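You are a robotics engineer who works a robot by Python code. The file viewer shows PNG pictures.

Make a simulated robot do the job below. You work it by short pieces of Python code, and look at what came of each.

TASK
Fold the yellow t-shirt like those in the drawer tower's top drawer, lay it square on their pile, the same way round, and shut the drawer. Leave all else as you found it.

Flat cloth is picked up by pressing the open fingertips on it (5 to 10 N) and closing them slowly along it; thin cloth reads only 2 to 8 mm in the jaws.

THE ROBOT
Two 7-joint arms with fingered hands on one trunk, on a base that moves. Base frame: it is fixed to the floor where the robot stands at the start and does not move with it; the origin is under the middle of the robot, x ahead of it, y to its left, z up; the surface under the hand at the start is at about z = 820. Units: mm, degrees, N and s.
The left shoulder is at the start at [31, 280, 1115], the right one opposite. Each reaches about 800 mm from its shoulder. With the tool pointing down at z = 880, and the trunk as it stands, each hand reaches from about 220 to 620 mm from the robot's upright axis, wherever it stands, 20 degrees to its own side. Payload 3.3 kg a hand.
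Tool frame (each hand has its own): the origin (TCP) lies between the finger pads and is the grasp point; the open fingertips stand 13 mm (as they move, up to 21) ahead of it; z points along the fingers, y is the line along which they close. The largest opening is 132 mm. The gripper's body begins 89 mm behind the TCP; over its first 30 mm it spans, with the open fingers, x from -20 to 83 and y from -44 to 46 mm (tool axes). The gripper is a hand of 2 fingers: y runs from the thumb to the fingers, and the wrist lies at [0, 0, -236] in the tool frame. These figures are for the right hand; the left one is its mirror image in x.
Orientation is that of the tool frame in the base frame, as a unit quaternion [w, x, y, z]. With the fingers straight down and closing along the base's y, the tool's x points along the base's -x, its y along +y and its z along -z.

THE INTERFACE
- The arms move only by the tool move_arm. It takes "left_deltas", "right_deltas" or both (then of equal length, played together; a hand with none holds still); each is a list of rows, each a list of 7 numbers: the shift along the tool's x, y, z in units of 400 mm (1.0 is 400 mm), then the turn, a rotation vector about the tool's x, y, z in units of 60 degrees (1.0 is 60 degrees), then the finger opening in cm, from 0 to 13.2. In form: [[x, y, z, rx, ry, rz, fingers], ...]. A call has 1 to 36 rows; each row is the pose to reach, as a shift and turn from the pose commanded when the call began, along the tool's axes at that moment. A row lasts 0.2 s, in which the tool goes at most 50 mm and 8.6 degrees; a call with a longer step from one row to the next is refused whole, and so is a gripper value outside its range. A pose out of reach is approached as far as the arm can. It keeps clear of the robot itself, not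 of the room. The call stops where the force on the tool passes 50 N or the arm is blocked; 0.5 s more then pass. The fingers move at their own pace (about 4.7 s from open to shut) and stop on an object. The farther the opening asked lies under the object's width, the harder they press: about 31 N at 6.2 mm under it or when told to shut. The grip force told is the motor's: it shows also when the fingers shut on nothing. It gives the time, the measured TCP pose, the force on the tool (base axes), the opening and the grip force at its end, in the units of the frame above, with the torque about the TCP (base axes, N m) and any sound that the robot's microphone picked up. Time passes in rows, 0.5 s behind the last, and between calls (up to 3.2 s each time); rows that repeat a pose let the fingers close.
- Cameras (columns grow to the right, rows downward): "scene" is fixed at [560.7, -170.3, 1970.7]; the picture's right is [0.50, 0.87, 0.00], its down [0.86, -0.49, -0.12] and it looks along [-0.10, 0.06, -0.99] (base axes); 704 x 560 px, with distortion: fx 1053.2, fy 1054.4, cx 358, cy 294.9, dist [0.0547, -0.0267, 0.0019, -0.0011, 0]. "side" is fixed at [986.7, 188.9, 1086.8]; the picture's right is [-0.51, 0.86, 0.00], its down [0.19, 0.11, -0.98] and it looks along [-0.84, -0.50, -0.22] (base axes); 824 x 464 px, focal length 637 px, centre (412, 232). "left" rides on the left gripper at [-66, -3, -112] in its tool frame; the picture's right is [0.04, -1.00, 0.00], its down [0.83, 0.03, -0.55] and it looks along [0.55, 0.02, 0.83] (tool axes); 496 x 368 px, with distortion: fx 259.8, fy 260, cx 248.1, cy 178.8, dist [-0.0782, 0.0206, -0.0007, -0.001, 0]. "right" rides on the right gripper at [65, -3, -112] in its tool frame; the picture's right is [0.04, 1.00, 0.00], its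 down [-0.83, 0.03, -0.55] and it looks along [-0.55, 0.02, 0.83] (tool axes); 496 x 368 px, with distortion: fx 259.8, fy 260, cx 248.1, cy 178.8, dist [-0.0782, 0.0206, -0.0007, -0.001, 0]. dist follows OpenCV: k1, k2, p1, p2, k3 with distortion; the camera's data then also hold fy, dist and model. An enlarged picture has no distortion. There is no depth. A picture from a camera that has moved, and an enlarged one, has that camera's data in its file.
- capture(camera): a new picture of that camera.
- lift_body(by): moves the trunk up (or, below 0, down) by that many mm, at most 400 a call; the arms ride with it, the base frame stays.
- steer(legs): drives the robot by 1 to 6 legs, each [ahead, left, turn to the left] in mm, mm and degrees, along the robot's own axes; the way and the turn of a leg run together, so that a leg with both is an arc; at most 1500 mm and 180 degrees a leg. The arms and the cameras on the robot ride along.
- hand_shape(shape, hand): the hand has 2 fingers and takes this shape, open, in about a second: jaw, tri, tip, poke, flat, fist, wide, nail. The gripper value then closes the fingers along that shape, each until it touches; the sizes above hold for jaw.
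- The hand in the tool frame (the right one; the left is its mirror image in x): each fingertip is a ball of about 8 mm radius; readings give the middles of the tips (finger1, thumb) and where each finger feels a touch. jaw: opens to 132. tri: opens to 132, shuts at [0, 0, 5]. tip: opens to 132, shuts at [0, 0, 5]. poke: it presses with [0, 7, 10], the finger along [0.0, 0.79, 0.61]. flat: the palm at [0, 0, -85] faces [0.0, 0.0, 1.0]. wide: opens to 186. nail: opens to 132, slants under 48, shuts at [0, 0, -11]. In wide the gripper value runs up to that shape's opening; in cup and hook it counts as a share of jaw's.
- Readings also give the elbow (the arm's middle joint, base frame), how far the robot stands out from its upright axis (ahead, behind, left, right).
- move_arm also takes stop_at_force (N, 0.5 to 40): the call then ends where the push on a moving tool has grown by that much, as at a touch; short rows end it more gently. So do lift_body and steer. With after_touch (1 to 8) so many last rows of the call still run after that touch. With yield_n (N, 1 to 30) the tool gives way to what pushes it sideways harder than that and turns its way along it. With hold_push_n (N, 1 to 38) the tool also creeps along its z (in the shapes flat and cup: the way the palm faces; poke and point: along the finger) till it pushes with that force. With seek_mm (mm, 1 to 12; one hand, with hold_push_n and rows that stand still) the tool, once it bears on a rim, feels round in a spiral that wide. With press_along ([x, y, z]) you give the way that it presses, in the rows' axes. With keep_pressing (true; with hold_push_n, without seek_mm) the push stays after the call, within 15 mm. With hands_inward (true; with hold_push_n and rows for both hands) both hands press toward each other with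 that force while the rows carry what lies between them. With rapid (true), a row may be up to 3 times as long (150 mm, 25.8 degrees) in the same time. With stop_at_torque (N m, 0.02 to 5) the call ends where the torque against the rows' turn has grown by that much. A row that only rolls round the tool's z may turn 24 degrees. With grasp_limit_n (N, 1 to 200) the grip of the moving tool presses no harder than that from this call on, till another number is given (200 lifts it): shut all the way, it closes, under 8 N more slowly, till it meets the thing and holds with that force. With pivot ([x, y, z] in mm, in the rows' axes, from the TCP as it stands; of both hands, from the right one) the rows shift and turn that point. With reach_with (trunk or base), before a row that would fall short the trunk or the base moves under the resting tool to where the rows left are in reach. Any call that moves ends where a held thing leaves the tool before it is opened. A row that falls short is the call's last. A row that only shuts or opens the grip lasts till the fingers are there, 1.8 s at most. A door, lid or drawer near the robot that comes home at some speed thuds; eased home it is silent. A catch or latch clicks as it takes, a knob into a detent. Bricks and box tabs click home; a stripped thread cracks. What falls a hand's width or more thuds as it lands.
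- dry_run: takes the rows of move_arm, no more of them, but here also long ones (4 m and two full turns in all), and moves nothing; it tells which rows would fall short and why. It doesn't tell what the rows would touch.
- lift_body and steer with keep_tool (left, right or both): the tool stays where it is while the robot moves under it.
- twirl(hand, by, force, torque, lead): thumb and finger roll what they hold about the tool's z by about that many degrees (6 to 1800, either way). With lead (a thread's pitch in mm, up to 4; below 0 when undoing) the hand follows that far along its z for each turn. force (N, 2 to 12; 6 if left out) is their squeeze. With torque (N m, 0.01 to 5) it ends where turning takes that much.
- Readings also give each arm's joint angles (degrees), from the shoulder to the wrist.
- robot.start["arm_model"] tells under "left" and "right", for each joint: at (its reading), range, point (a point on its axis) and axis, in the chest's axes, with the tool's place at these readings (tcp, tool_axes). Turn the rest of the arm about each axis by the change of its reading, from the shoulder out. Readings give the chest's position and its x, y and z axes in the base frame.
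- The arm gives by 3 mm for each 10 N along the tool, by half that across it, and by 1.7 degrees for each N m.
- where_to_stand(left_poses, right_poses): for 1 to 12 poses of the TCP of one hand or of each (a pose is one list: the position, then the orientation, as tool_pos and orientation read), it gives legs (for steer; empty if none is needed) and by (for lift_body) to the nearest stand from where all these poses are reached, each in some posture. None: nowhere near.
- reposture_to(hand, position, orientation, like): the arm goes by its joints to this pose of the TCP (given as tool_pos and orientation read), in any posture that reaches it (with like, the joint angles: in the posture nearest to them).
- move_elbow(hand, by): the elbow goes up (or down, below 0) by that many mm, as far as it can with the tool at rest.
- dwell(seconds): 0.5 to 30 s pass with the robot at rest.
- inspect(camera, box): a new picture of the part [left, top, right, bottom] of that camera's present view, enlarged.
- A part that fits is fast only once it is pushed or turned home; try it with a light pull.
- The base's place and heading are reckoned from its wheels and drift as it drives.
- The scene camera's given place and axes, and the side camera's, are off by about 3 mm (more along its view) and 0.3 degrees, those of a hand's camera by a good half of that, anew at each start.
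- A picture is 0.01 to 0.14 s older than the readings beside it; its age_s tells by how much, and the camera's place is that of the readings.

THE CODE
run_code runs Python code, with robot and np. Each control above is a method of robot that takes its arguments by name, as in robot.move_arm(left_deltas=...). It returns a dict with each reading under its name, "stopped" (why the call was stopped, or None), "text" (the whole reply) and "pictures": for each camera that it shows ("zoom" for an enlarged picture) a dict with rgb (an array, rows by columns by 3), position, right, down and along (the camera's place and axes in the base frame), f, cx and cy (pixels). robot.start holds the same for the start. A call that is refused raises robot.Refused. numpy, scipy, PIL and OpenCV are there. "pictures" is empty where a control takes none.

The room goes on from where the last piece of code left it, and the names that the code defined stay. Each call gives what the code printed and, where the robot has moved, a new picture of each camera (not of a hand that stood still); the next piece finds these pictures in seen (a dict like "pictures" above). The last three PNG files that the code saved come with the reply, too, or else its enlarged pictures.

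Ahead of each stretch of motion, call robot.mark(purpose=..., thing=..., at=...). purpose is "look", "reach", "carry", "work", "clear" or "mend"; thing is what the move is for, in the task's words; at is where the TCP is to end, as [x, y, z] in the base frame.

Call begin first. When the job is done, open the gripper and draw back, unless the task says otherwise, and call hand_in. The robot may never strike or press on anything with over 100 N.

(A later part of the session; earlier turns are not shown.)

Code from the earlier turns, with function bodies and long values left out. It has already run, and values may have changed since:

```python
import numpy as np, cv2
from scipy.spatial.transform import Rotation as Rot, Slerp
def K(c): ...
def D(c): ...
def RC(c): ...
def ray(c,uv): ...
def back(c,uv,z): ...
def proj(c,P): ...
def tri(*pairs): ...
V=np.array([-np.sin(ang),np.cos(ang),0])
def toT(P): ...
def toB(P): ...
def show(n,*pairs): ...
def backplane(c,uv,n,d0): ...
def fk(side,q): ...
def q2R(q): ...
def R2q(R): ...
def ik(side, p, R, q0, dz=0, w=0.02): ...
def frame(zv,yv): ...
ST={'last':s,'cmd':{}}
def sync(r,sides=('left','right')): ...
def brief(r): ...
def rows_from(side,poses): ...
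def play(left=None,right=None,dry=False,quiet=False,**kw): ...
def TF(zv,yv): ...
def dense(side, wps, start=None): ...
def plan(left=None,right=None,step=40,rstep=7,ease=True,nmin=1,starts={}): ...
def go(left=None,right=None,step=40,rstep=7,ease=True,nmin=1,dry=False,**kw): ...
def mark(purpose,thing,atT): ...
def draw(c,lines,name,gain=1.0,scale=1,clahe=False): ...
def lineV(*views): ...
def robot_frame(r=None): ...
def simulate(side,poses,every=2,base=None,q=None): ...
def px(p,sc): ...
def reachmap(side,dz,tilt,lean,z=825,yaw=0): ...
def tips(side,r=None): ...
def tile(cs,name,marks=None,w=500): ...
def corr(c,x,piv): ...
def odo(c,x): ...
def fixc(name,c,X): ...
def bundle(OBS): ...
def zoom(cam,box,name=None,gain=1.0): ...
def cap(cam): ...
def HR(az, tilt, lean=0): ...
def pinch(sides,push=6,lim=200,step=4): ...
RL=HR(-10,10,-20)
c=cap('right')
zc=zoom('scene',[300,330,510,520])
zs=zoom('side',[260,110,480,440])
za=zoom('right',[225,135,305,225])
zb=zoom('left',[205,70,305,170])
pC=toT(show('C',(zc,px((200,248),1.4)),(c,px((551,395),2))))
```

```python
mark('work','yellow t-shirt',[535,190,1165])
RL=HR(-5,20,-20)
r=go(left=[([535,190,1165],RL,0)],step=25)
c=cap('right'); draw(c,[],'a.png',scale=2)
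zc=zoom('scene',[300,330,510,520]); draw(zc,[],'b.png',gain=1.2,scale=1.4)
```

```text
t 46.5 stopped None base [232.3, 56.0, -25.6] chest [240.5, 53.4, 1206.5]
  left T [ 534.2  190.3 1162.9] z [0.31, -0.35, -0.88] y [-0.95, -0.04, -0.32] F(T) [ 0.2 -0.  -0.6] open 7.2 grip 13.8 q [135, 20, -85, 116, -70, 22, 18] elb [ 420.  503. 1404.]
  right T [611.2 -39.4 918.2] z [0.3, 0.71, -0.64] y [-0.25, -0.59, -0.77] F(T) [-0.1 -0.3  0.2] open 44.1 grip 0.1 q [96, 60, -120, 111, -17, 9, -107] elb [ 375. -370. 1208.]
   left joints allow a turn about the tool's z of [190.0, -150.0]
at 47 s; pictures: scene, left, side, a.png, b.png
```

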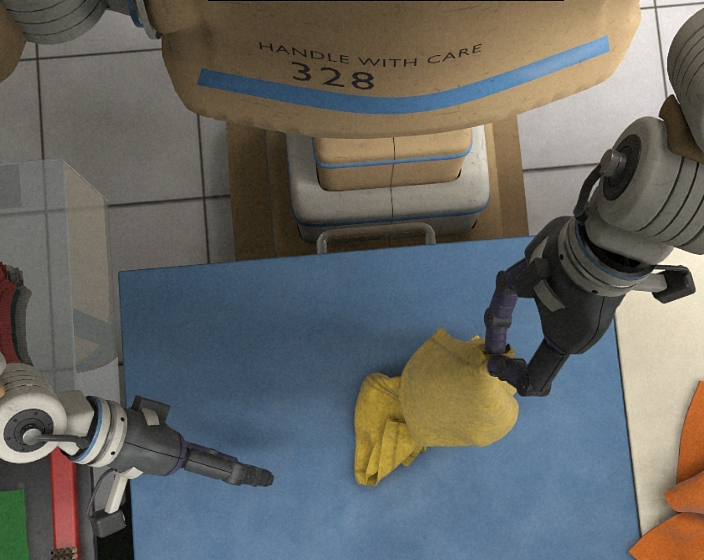

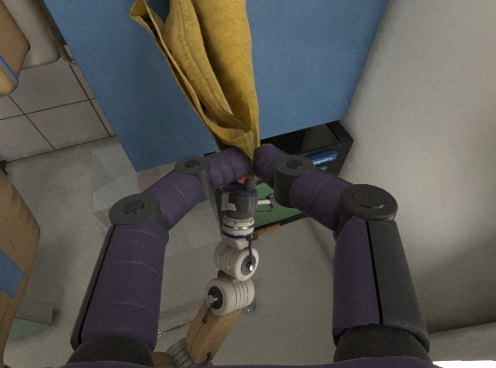

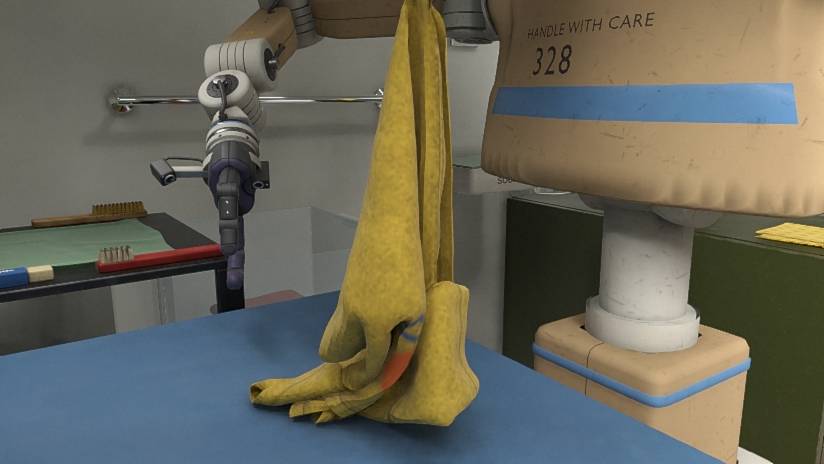

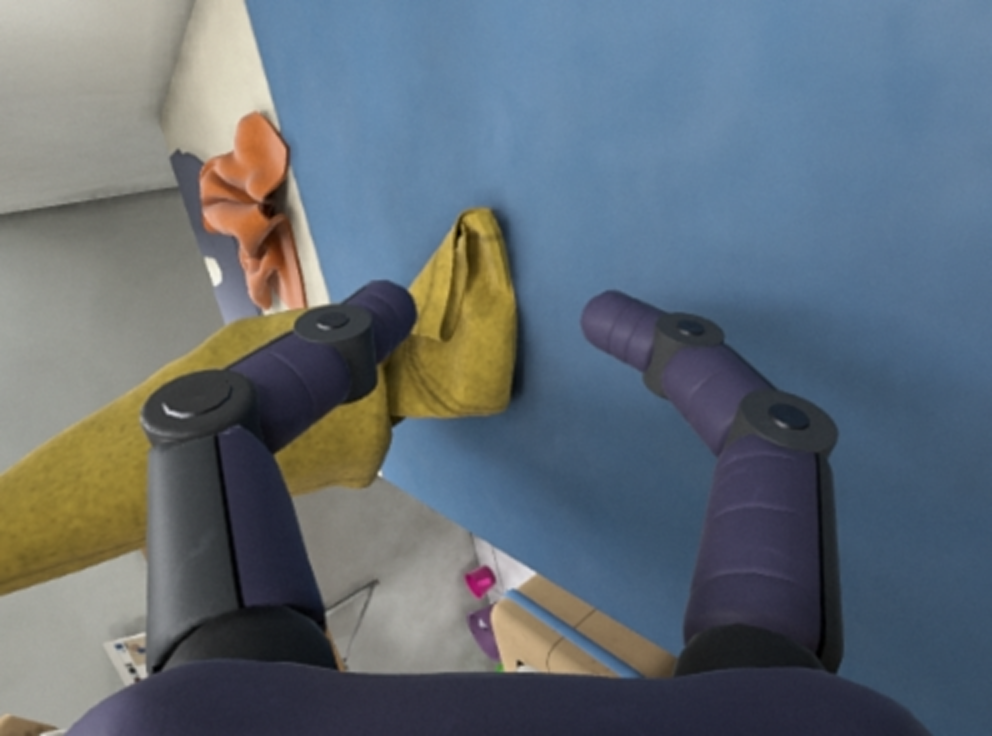

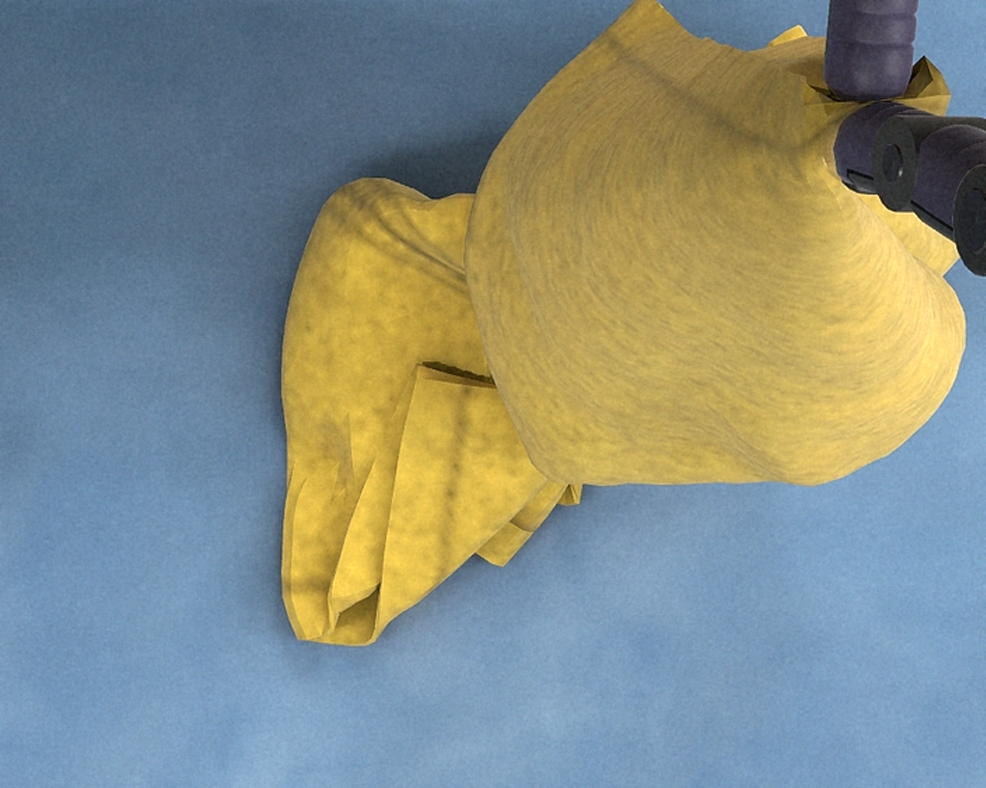

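```python
za=zoom('right',[130,190,220,265]); draw(za,[],'a.png',gain=1.4,scale=2)
zb=zoom('left',[115,0,225,90]); draw(zb,[],'b.png',gain=1.5,scale=2)
zc=zoom('scene',[395,315,485,390]); draw(zc,[],'c.png',gain=1.2,scale=1.4)
```

```text
at 47 s; pictures: a.png, b.png, c.png
```

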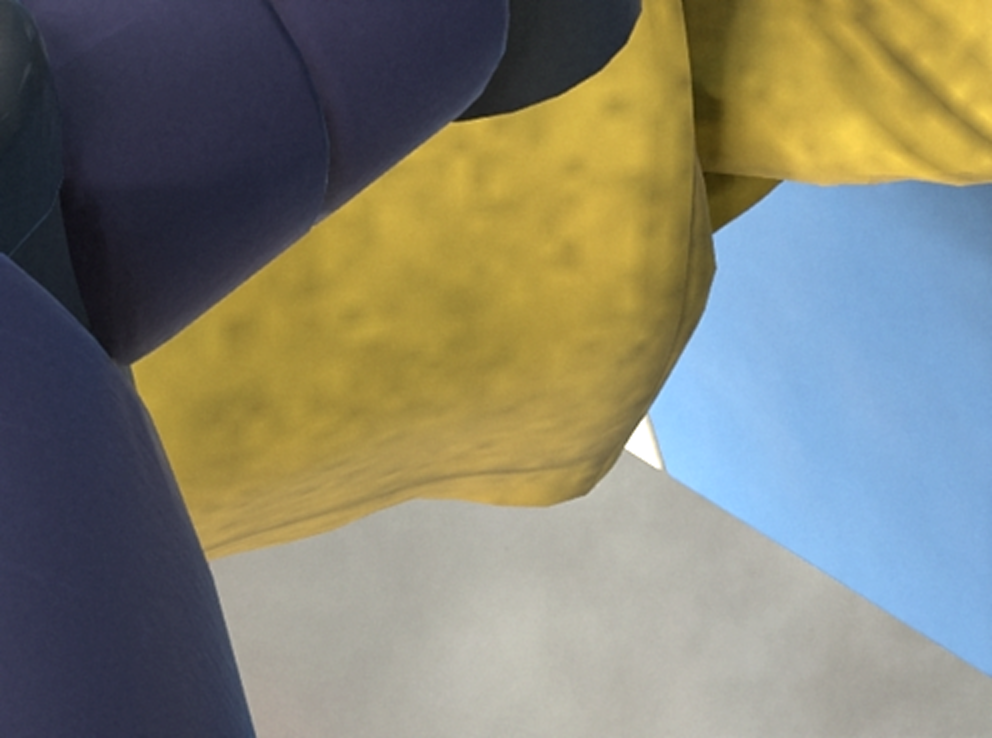

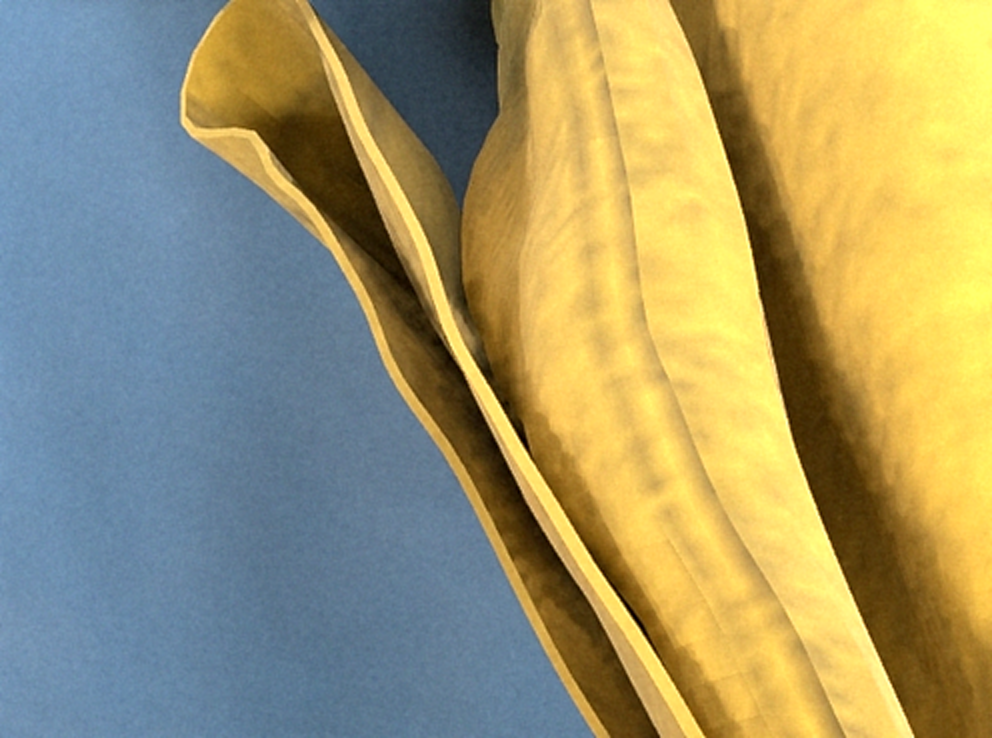

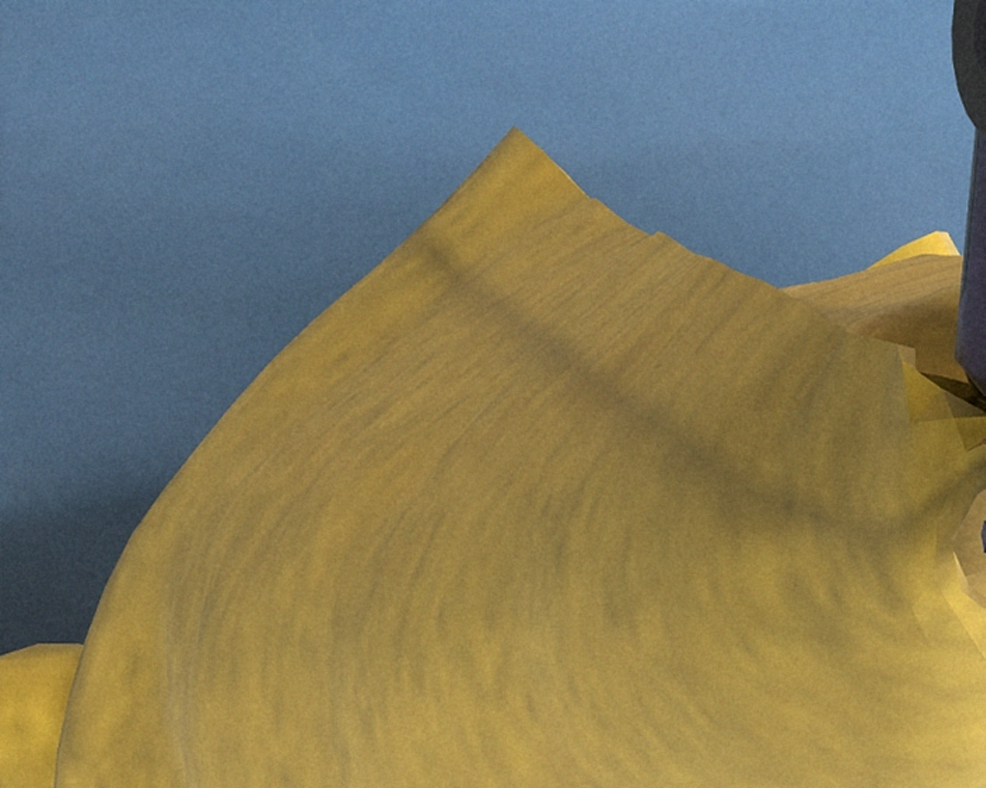

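```python
pC=toT(show('C',(zc,px((515,127),1.4)),(za,px((555,505),2))))
show('C2',(zc,px((515,127),1.4)),(zb,px((182,105),2)))
show('C3',(zb,px((182,105),2)),(za,px((555,505),2)))
print(np.linalg.norm(pC-toT(ST['last']['left_tool_pos'])))
def epi(c1,uv1,c2,curve2):
    best=None; cv=np.array(curve2,float); 
    for i in range(len(cv)-1):
        for t in np.linspace(0,1,25):
            p,e=tri((c1,uv1),(c2,cv[i]*(1-t)+cv[i+1]*t))
            if best is None or e[0]<best[1]: best=(p,e[0])
    return toT(best[0]),best[1]
cur=[px(p,2) for p in [(555,505),(588,492),(650,410),(715,268),(697,160),(686,0)]]
for q in [(425,232),(310,325),(200,440),(130,540)]: print('side edge',epi(zc,px(q,1.4),za,cur))
cur=[px(p,2) for p in [(555,505),(420,498),(330,530),(210,560)]]
for q in [(590,198),(650,235)]: print('hem',epi(zc,px(q,1.4),za,cur))
zs=zoom('side',[330,240,490,350]); draw(zs,[[pC]],'a.png',gain=1.3,scale=1.3)
zb2=zoom('left',[100,0,290,60]); draw(zb2,[[pC]],'b.png',gain=1.5,scale=2)
```

```text
C base [517.5 -47.8 901. ] T [489.7 174.1 901. ] [0.9, 0.9]
C2 base [516. -47. 895.] T [487.9 174.2 895. ] [0.5, 0.5]
C3 base [517.5 -45.2 900.5] T [488.6 176.4 900.5] [0.9, 0.9]
266.13367483478834
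side edge (array([497.7, 164.5, 894.1]), 0.0)
side edge (array([505.7, 152.3, 893.8]), 0.0)
side edge (array([515.8, 140.6, 892.1]), 0.1)
side edge (array([524.7, 132.9, 889.5]), 0.0)
hem (array([497.5, 178.9, 915. ]), 0.0)
hem (array([503. , 181.3, 942.1]), 0.6)
at 47 s; pictures: a.png, b.png
```

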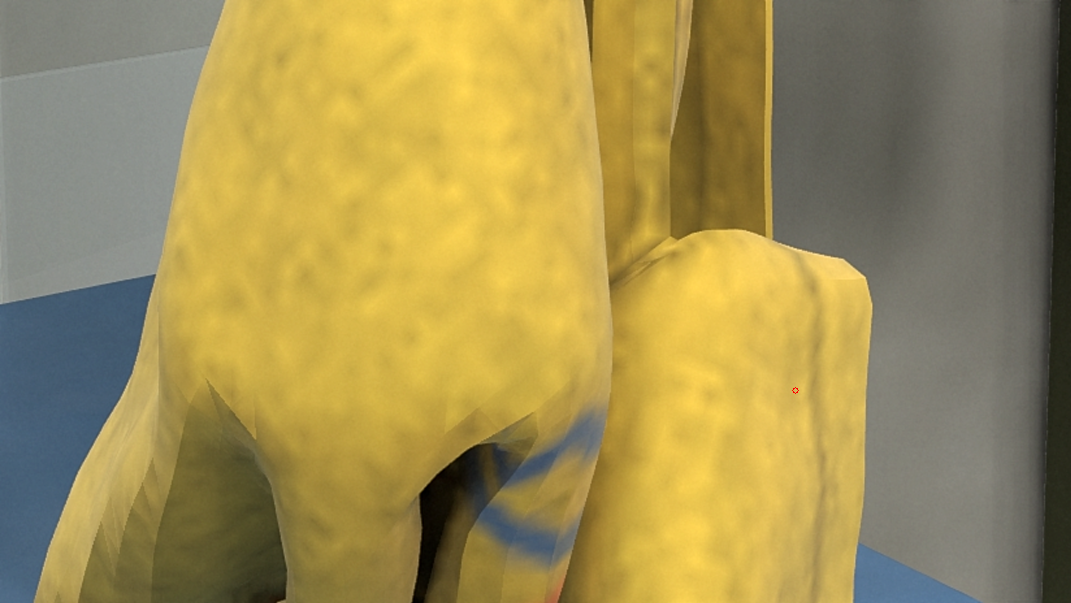

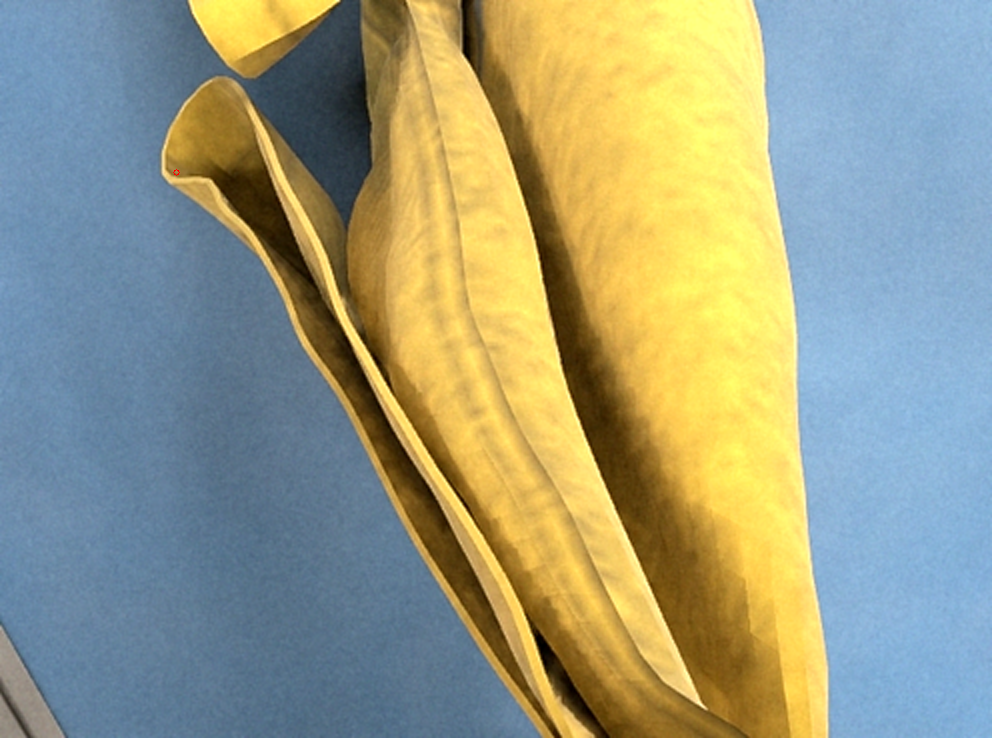

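```python
mark('work','yellow t-shirt',[535,190,1343])
r=robot.lift_body(by=180); sync(r); brief(r)
c=cap('right'); draw(c,[],'a.png',scale=2)
```

```text
t 50.3 stopped None base [232.3, 56.0, -25.6] chest [237.0, 54.7, 1386.3]
  left T [ 534.3  189.7 1342.3] z [0.31, -0.35, -0.88] y [-0.95, -0.04, -0.32] F(T) [ 0.  -0.1 -0.8] open 7.2 grip 13.8 q [124, 18, -72, 114, -84, 18, 15] elb [ 444.  492. 1552.]
  right T [ 611.4  -40.1 1097.8] z [0.3, 0.7, -0.64] y [-0.25, -0.59, -0.77] F(T) [-0.6 -0.1  0. ] open 44.1 grip 0.1 q [67, 61, -80, 109, -38, 7, -114] elb [ 354. -374. 1328.]
at 50 s; pictures: scene, right, left, side, a.png
```

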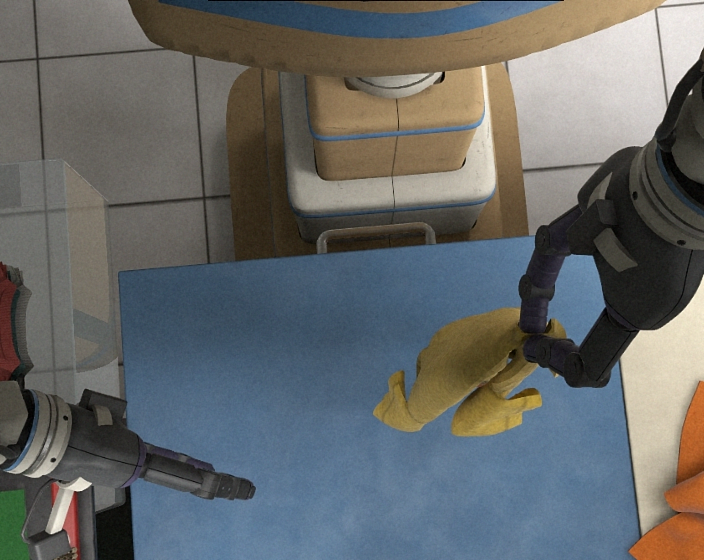

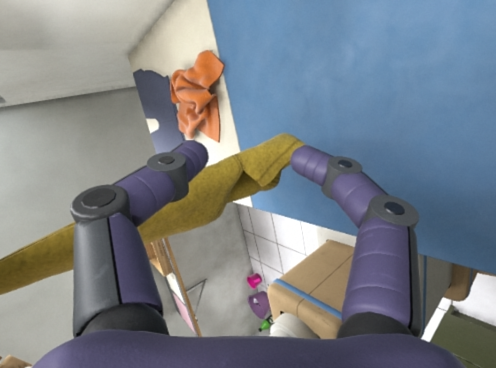

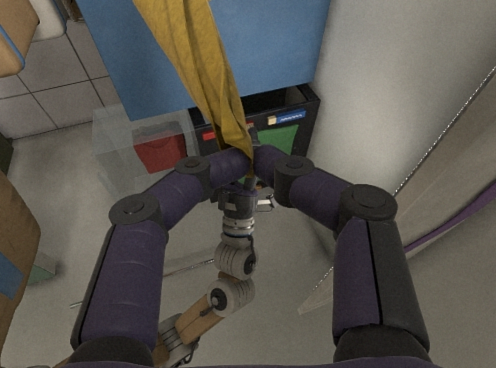

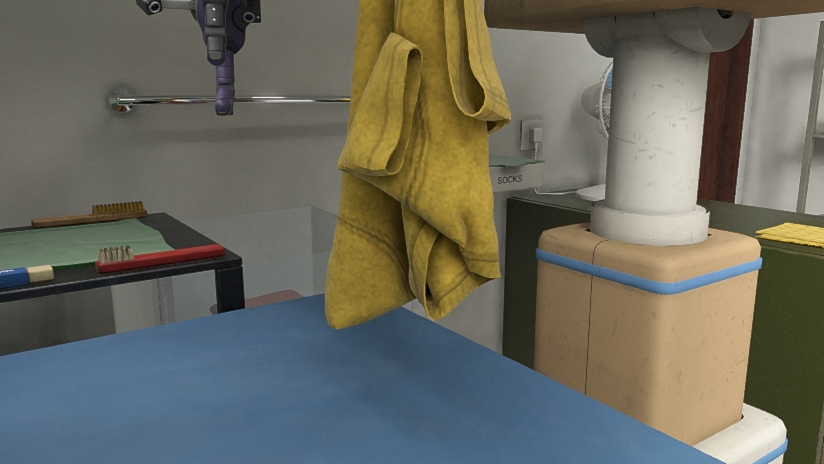

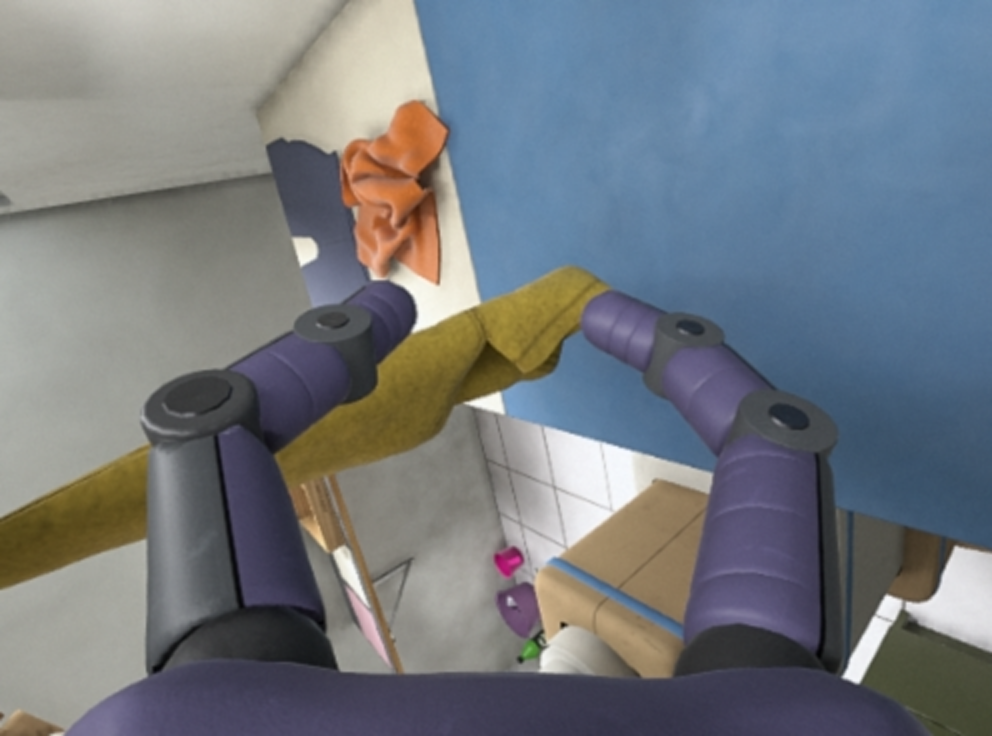

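```python
zs=zoom('side',[400,0,560,150]); draw(zs,[],'a.png',gain=1.4,scale=1.3)
zc=zoom('scene',[440,290,590,440]); draw(zc,[],'b.png',gain=1.3,scale=1.4)
print(toT(backplane(zs,[(500,380)],V,230)))
Rl=ST['cmd']['left'][1]
for tw in (120,140,150):
    zt=np.array([0.2,-0.2,-0.96]); yt=Rot.from_euler('z',tw,degrees=True).apply([-1,0,0])
    P=plan(left=[([545,215,1343],TF(zt,yt),0)]); simulate('left',P['left'],50)
```

```text
[[ 488.7  230.  1063.6]]
0 [ 535.  190. 1342.] [127.  18. -72. 116. -84.  19.  21.] 0.0 elb [ 457.  490. 1555.]
18 [ 545.  215. 1343.] [135.  15. -84. 103. -84.  31. 126.] 0.0 elb [ 440.  473. 1580.]
0 [ 535.  190. 1342.] [127.  18. -72. 116. -84.  18.  21.] 0.0 elb [ 457.  490. 1554.]
21 [ 545.  215. 1343.] [135.  15. -84. 103. -84.  31. 146.] 0.0 elb [ 440.  473. 1580.]
0 [ 535.  190. 1342.] [127.  18. -72. 116. -84.  18.  22.] 0.0 elb [ 457.  490. 1554.]
22 [ 545.  215. 1343.] [135.  15. -84. 103. -84.  31. 157.] 0.0 elb [ 440.  473. 1580.]
at 52 s; pictures: a.png, b.png
```

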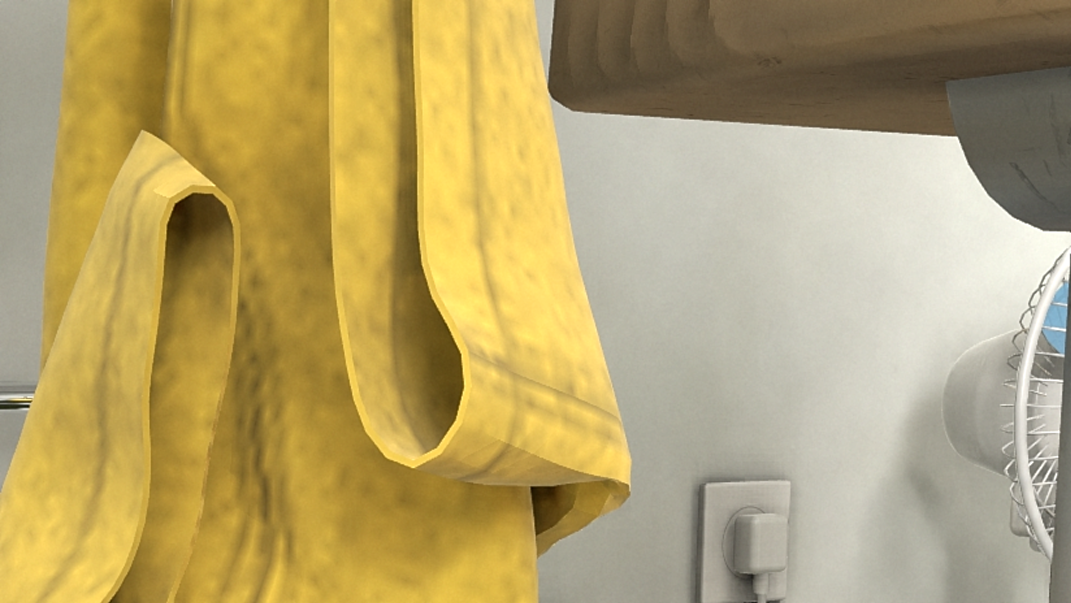

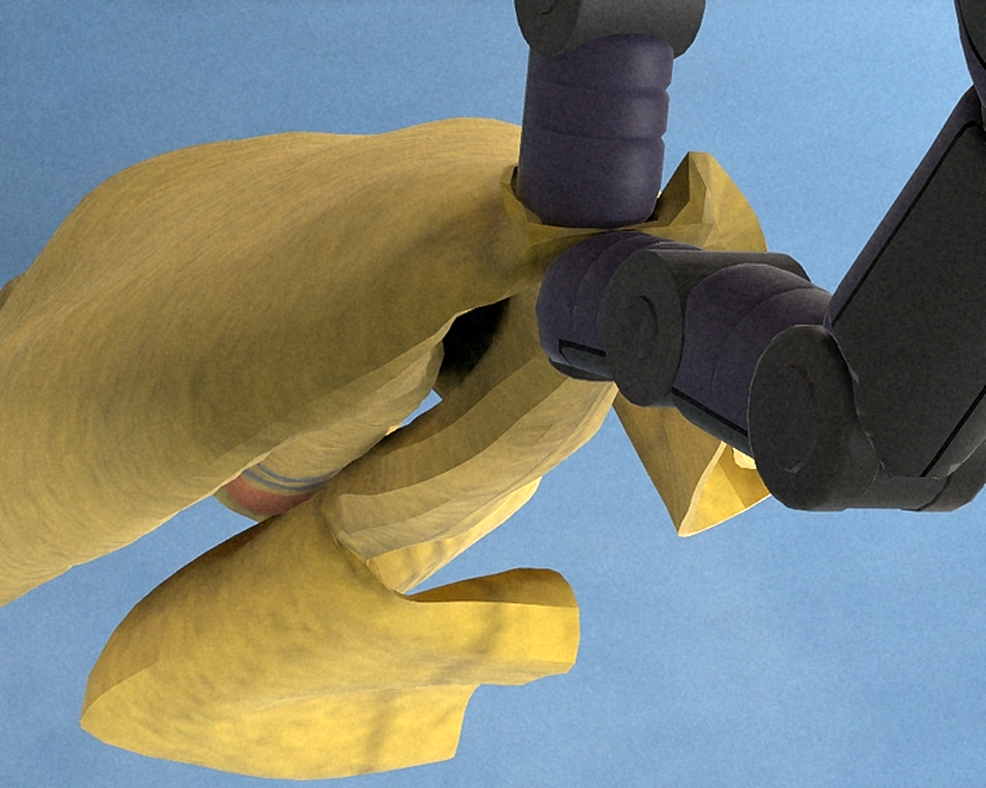

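```python
print(toT(show('loop',(zc,px((683,535),1.4)),(zs,px((345,360),1.3)))))
zt=np.array([0.25,-0.28,-0.93]); yt=Rot.from_euler('z',-132,degrees=True).apply([-1,0,0])
RLt=TF(zt,yt)
def HZ(az,down):
    a=np.radians(az);d=np.radians(down)
    return TF([np.cos(a)*np.cos(d),np.sin(a)*np.cos(d),-np.sin(d)],[-np.sin(a),np.cos(a),0])
RR=HZ(72,25); print(toT(RR.T).round(2).tolist())
P=plan(left=[([545,180,1343],RLt,0)],right=[([535,0,1108],RR,56)],rstep=6)
simulate('left',P['left'],50);simulate('right',P['right'],50)
mark('reach','yellow t-shirt',[560,115,1070])
r=play(**P)
```

```text
loop base [ 616.7  -18.8 1088. ] T [ 567.5  242.1 1088. ] [0.5, 0.5]
[ 567.5  242.1 1088. ]
[[-0.13, -0.4, -0.91], [-0.95, 0.31, -0.0], [0.28, 0.86, -0.42]]
0 [ 535.  189. 1342.] [127.  18. -71. 116. -84.  18.  14.] 0.0 elb [ 459.  490. 1553.]
22 [ 545.  180. 1343.] [ 135.   14.  -84.  105.  -77.   26. -119.] 0.0 elb [ 440.  467. 1582.]
0 [ 610.  -39. 1098.] [  68.   63.  -79.  112.  -38.    6. -112.] 0.0 elb [ 362. -380. 1325.]
22 [ 535.    0. 1108.] [ 48.  70. -75. 123. -18.   9. -35.] 0.0 elb [ 310. -397. 1303.]
t 56.7 stopped None base [232.3, 56.0, -25.6] chest [236.1, 54.9, 1386.7]
  left T [ 545.5  180.1 1344. ] z [0.25, -0.28, -0.93] y [0.68, 0.73, -0.04] F(T) [ 0.1  0.  -0.5] open 7.0 grip 14.0 q [142, 14, -100, 105, -61, 32, -118] elb [ 395.  470. 1611.]
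  right T [ 535.2   -0.  1108.9] z [0.28, 0.86, -0.42] y [-0.95, 0.31, -0.0] F(T) [-0.  -0.1 -0.3] open 55.4 grip 0.1 q [45, 68, -72, 121, -21, 10, -35] elb [ 301. -392. 1301.]
   left joints allow a turn about the tool's z of [60.0, -290.0]
   right joints allow a turn about the tool's z of [210.0, -140.0]
at 57 s; pictures: scene, right, left, side
```

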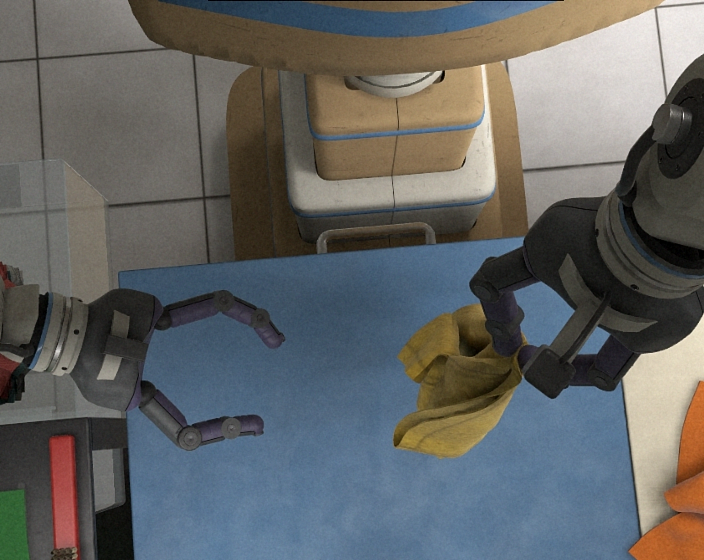

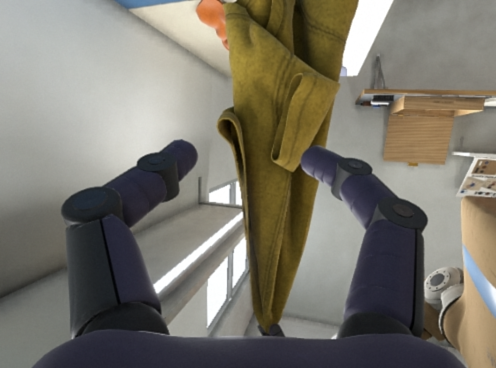

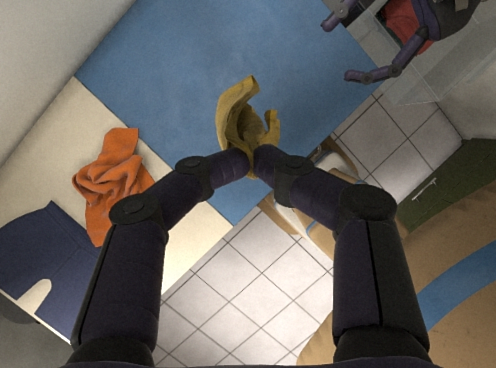

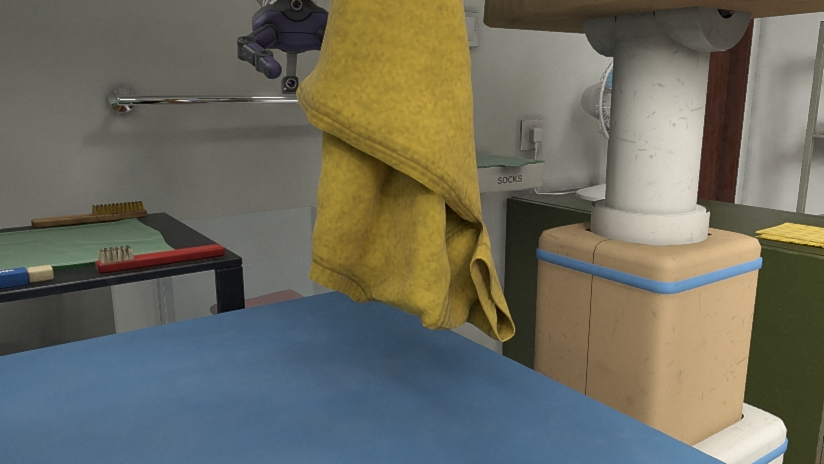

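```python
za=zoom('right',[190,80,300,190]); draw(za,[],'a.png',gain=1.8,scale=2)
zc=zoom('scene',[380,385,480,470]); draw(zc,[],'b.png',gain=1.3,scale=1.4)
zl=zoom('left',[205,65,285,150]); draw(zl,[],'c.png',gain=1.5,scale=2)
c2=cap('scene'); print(np.abs(c2['rgb'].astype(int)-seen['scene']['rgb'].astype(int))[300:470,380:520].mean())
```

```text
4.4490896358543415
at 57 s; pictures: a.png, b.png, c.png
```

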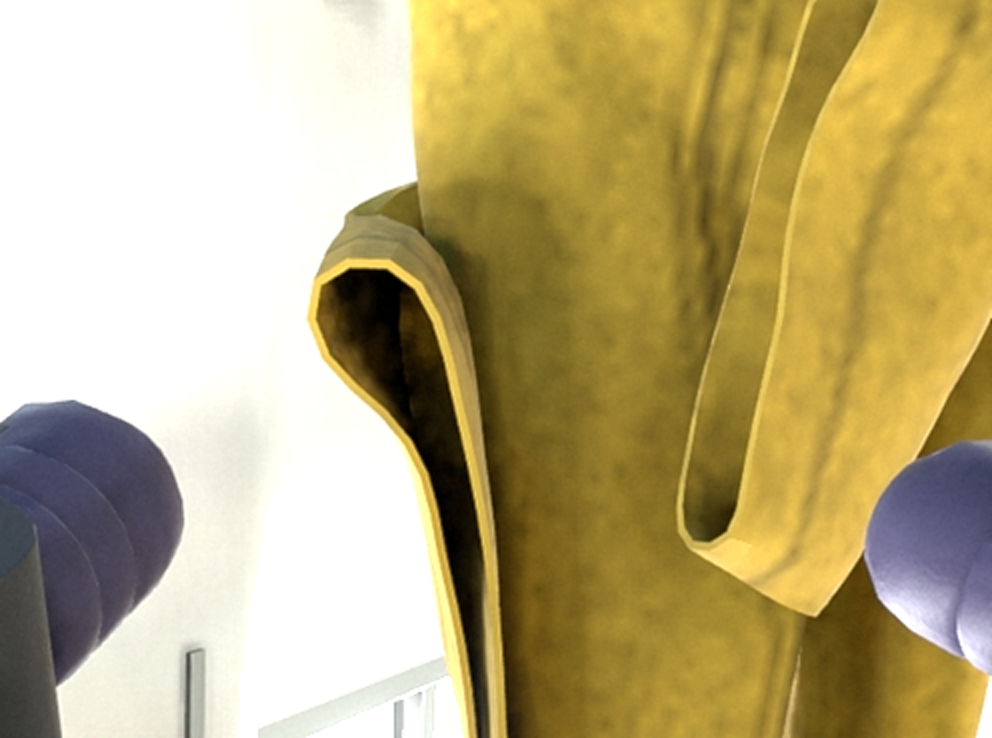

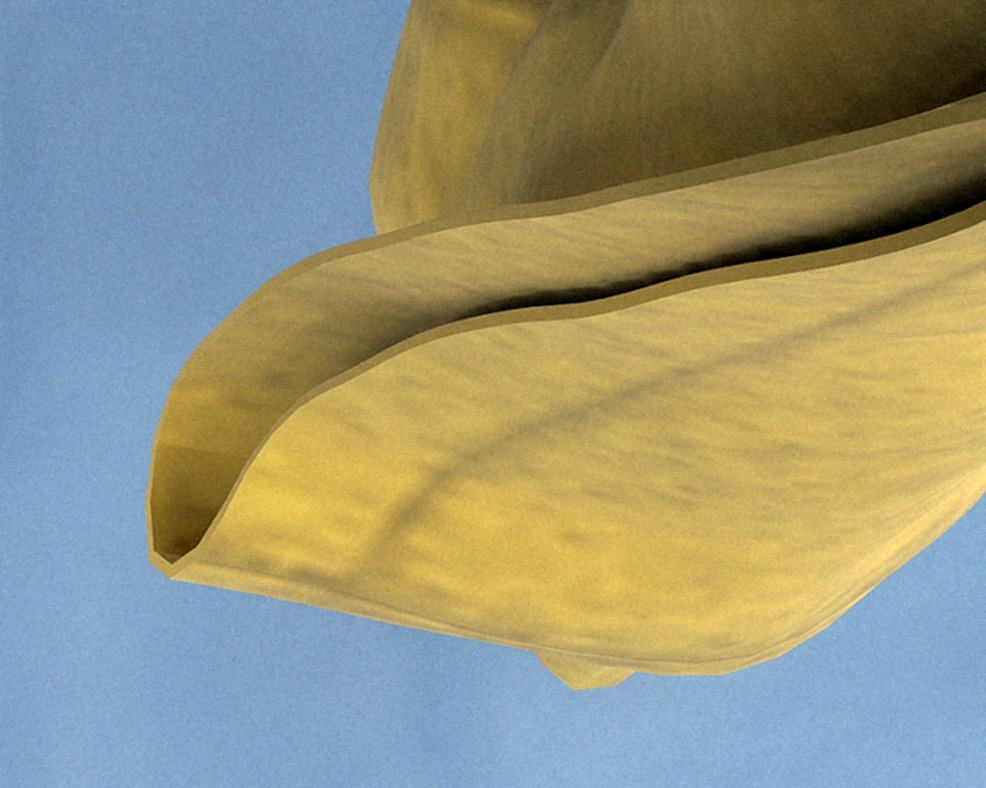

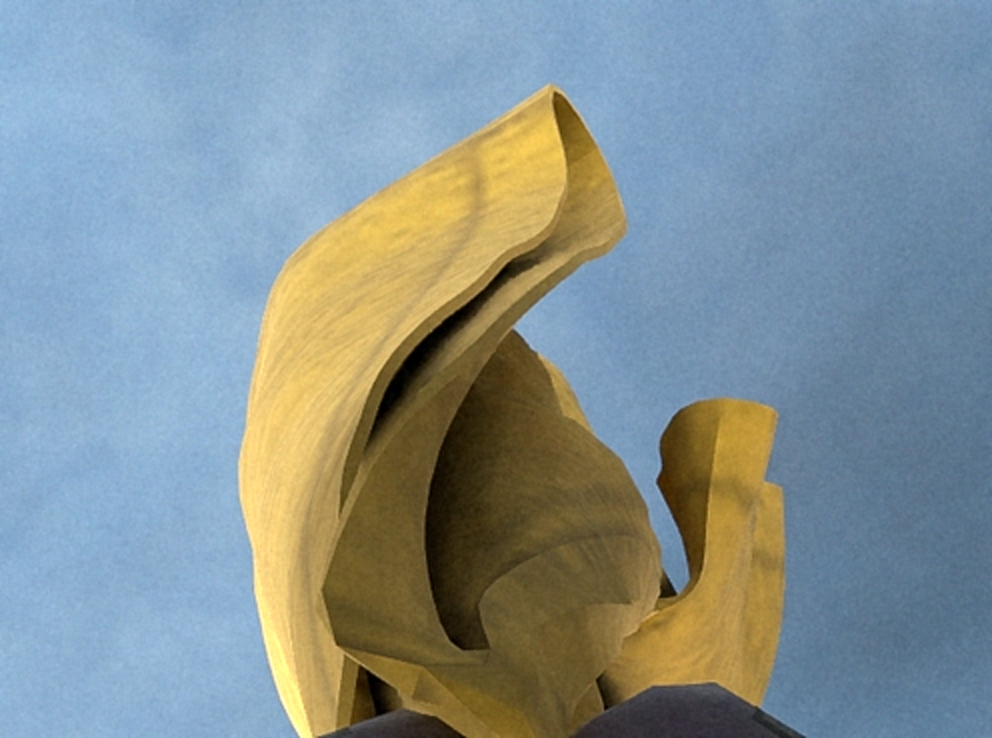

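```python
pC=toT(show('C',(zc,px((170,575),1.4)),(za,px((310,318),2)),(zl,px((552,86),2))))
cur=[px(p,2) for p in [(312,318),(335,368),(400,430),(425,475),(445,600),(465,738)]]
for q in [(245,470),(295,405),(370,362),(450,325)]: print('far layer',epi(zc,px(q,1.4),za,cur))
cur=[px(p,2) for p in [(318,280),(350,262),(390,265),(430,300),(460,390),(488,520),(500,738)]]
for q in [(150,500),(175,385),(250,305),(330,255)]: print('near layer',epi(zc,px(q,1.4),za,cur))
cur=[px(p,2) for p in [(552,86),(480,128),(380,192),(295,255)]]
for q in [(355,615),(530,650)]: print('seam',epi(zc,px(q,1.4),zl,cur))
```

```text
C base [ 590.2 -154.2 1085.4] T [ 600.4  108.1 1085.4] [0.4, 1.3, 1.3]
far layer (array([ 591.5,  114.9, 1097. ]), 0.1)
far layer (array([ 586.1,  119.6, 1105.2]), 0.0)
far layer (array([ 582.9,  125.3, 1127. ]), 0.0)
far layer (array([ 580.6,  131.1, 1148.4]), 0.3)
near layer (array([ 593.6,  106.9, 1078. ]), 0.0)
near layer (array([ 583.5,  110.1, 1080.9]), 0.0)
near layer (array([ 577. ,  116.7, 1101.4]), 0.0)
near layer (array([ 573.4,  122.4, 1136.4]), 0.0)
seam (array([ 605.1,  123.6, 1092.8]), 0.1)
seam (array([ 609.9,  139.2, 1085.5]), 0.1)
at 57 s; pictures: none, as the robot has not moved
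```

```python
RR2=HZ(74,25)@Rot.from_euler('z',-35,degrees=True).as_matrix()
zt=toT(RR2[:,2]); G=np.array([589,131,1095.])-5*zt
mark('reach','yellow t-shirt',G)
r=go(right=[(G-50*zt,RR2,44),(G,None,44)],step=25)
za=zoom('right',[170,90,330,220]); draw(za,[],'a.png',gain=1.6,scale=2)
zc=zoom('scene',[360,375,480,480]); draw(zc,[],'b.png',gain=1.3,scale=1.2)
```

```text
t 59.9 stopped None base [232.3, 56.0, -25.6] chest [237.3, 55.4, 1386.6]
  left T [ 545.3  180.6 1343.7] z [0.25, -0.28, -0.93] y [0.68, 0.73, -0.04] F(T) [ 0.  -0.3 -0.3] open 7.0 grip 14.1 q [142, 14, -100, 105, -61, 32, -118] elb [ 395.  470. 1611.]
  right T [ 587.5  126.8 1097.5] z [0.25, 0.87, -0.43] y [-0.85, -0.01, -0.52] F(T) [-0.2 -0.7  0.1] open 43.8 grip 0.0 q [54, 42, -77, 108, -24, -2, -66] elb [ 397. -304. 1255.]
   right joints allow a turn about the tool's z of [250.0, -110.0]
at 60 s; pictures: scene, right, side, a.png, b.png
```

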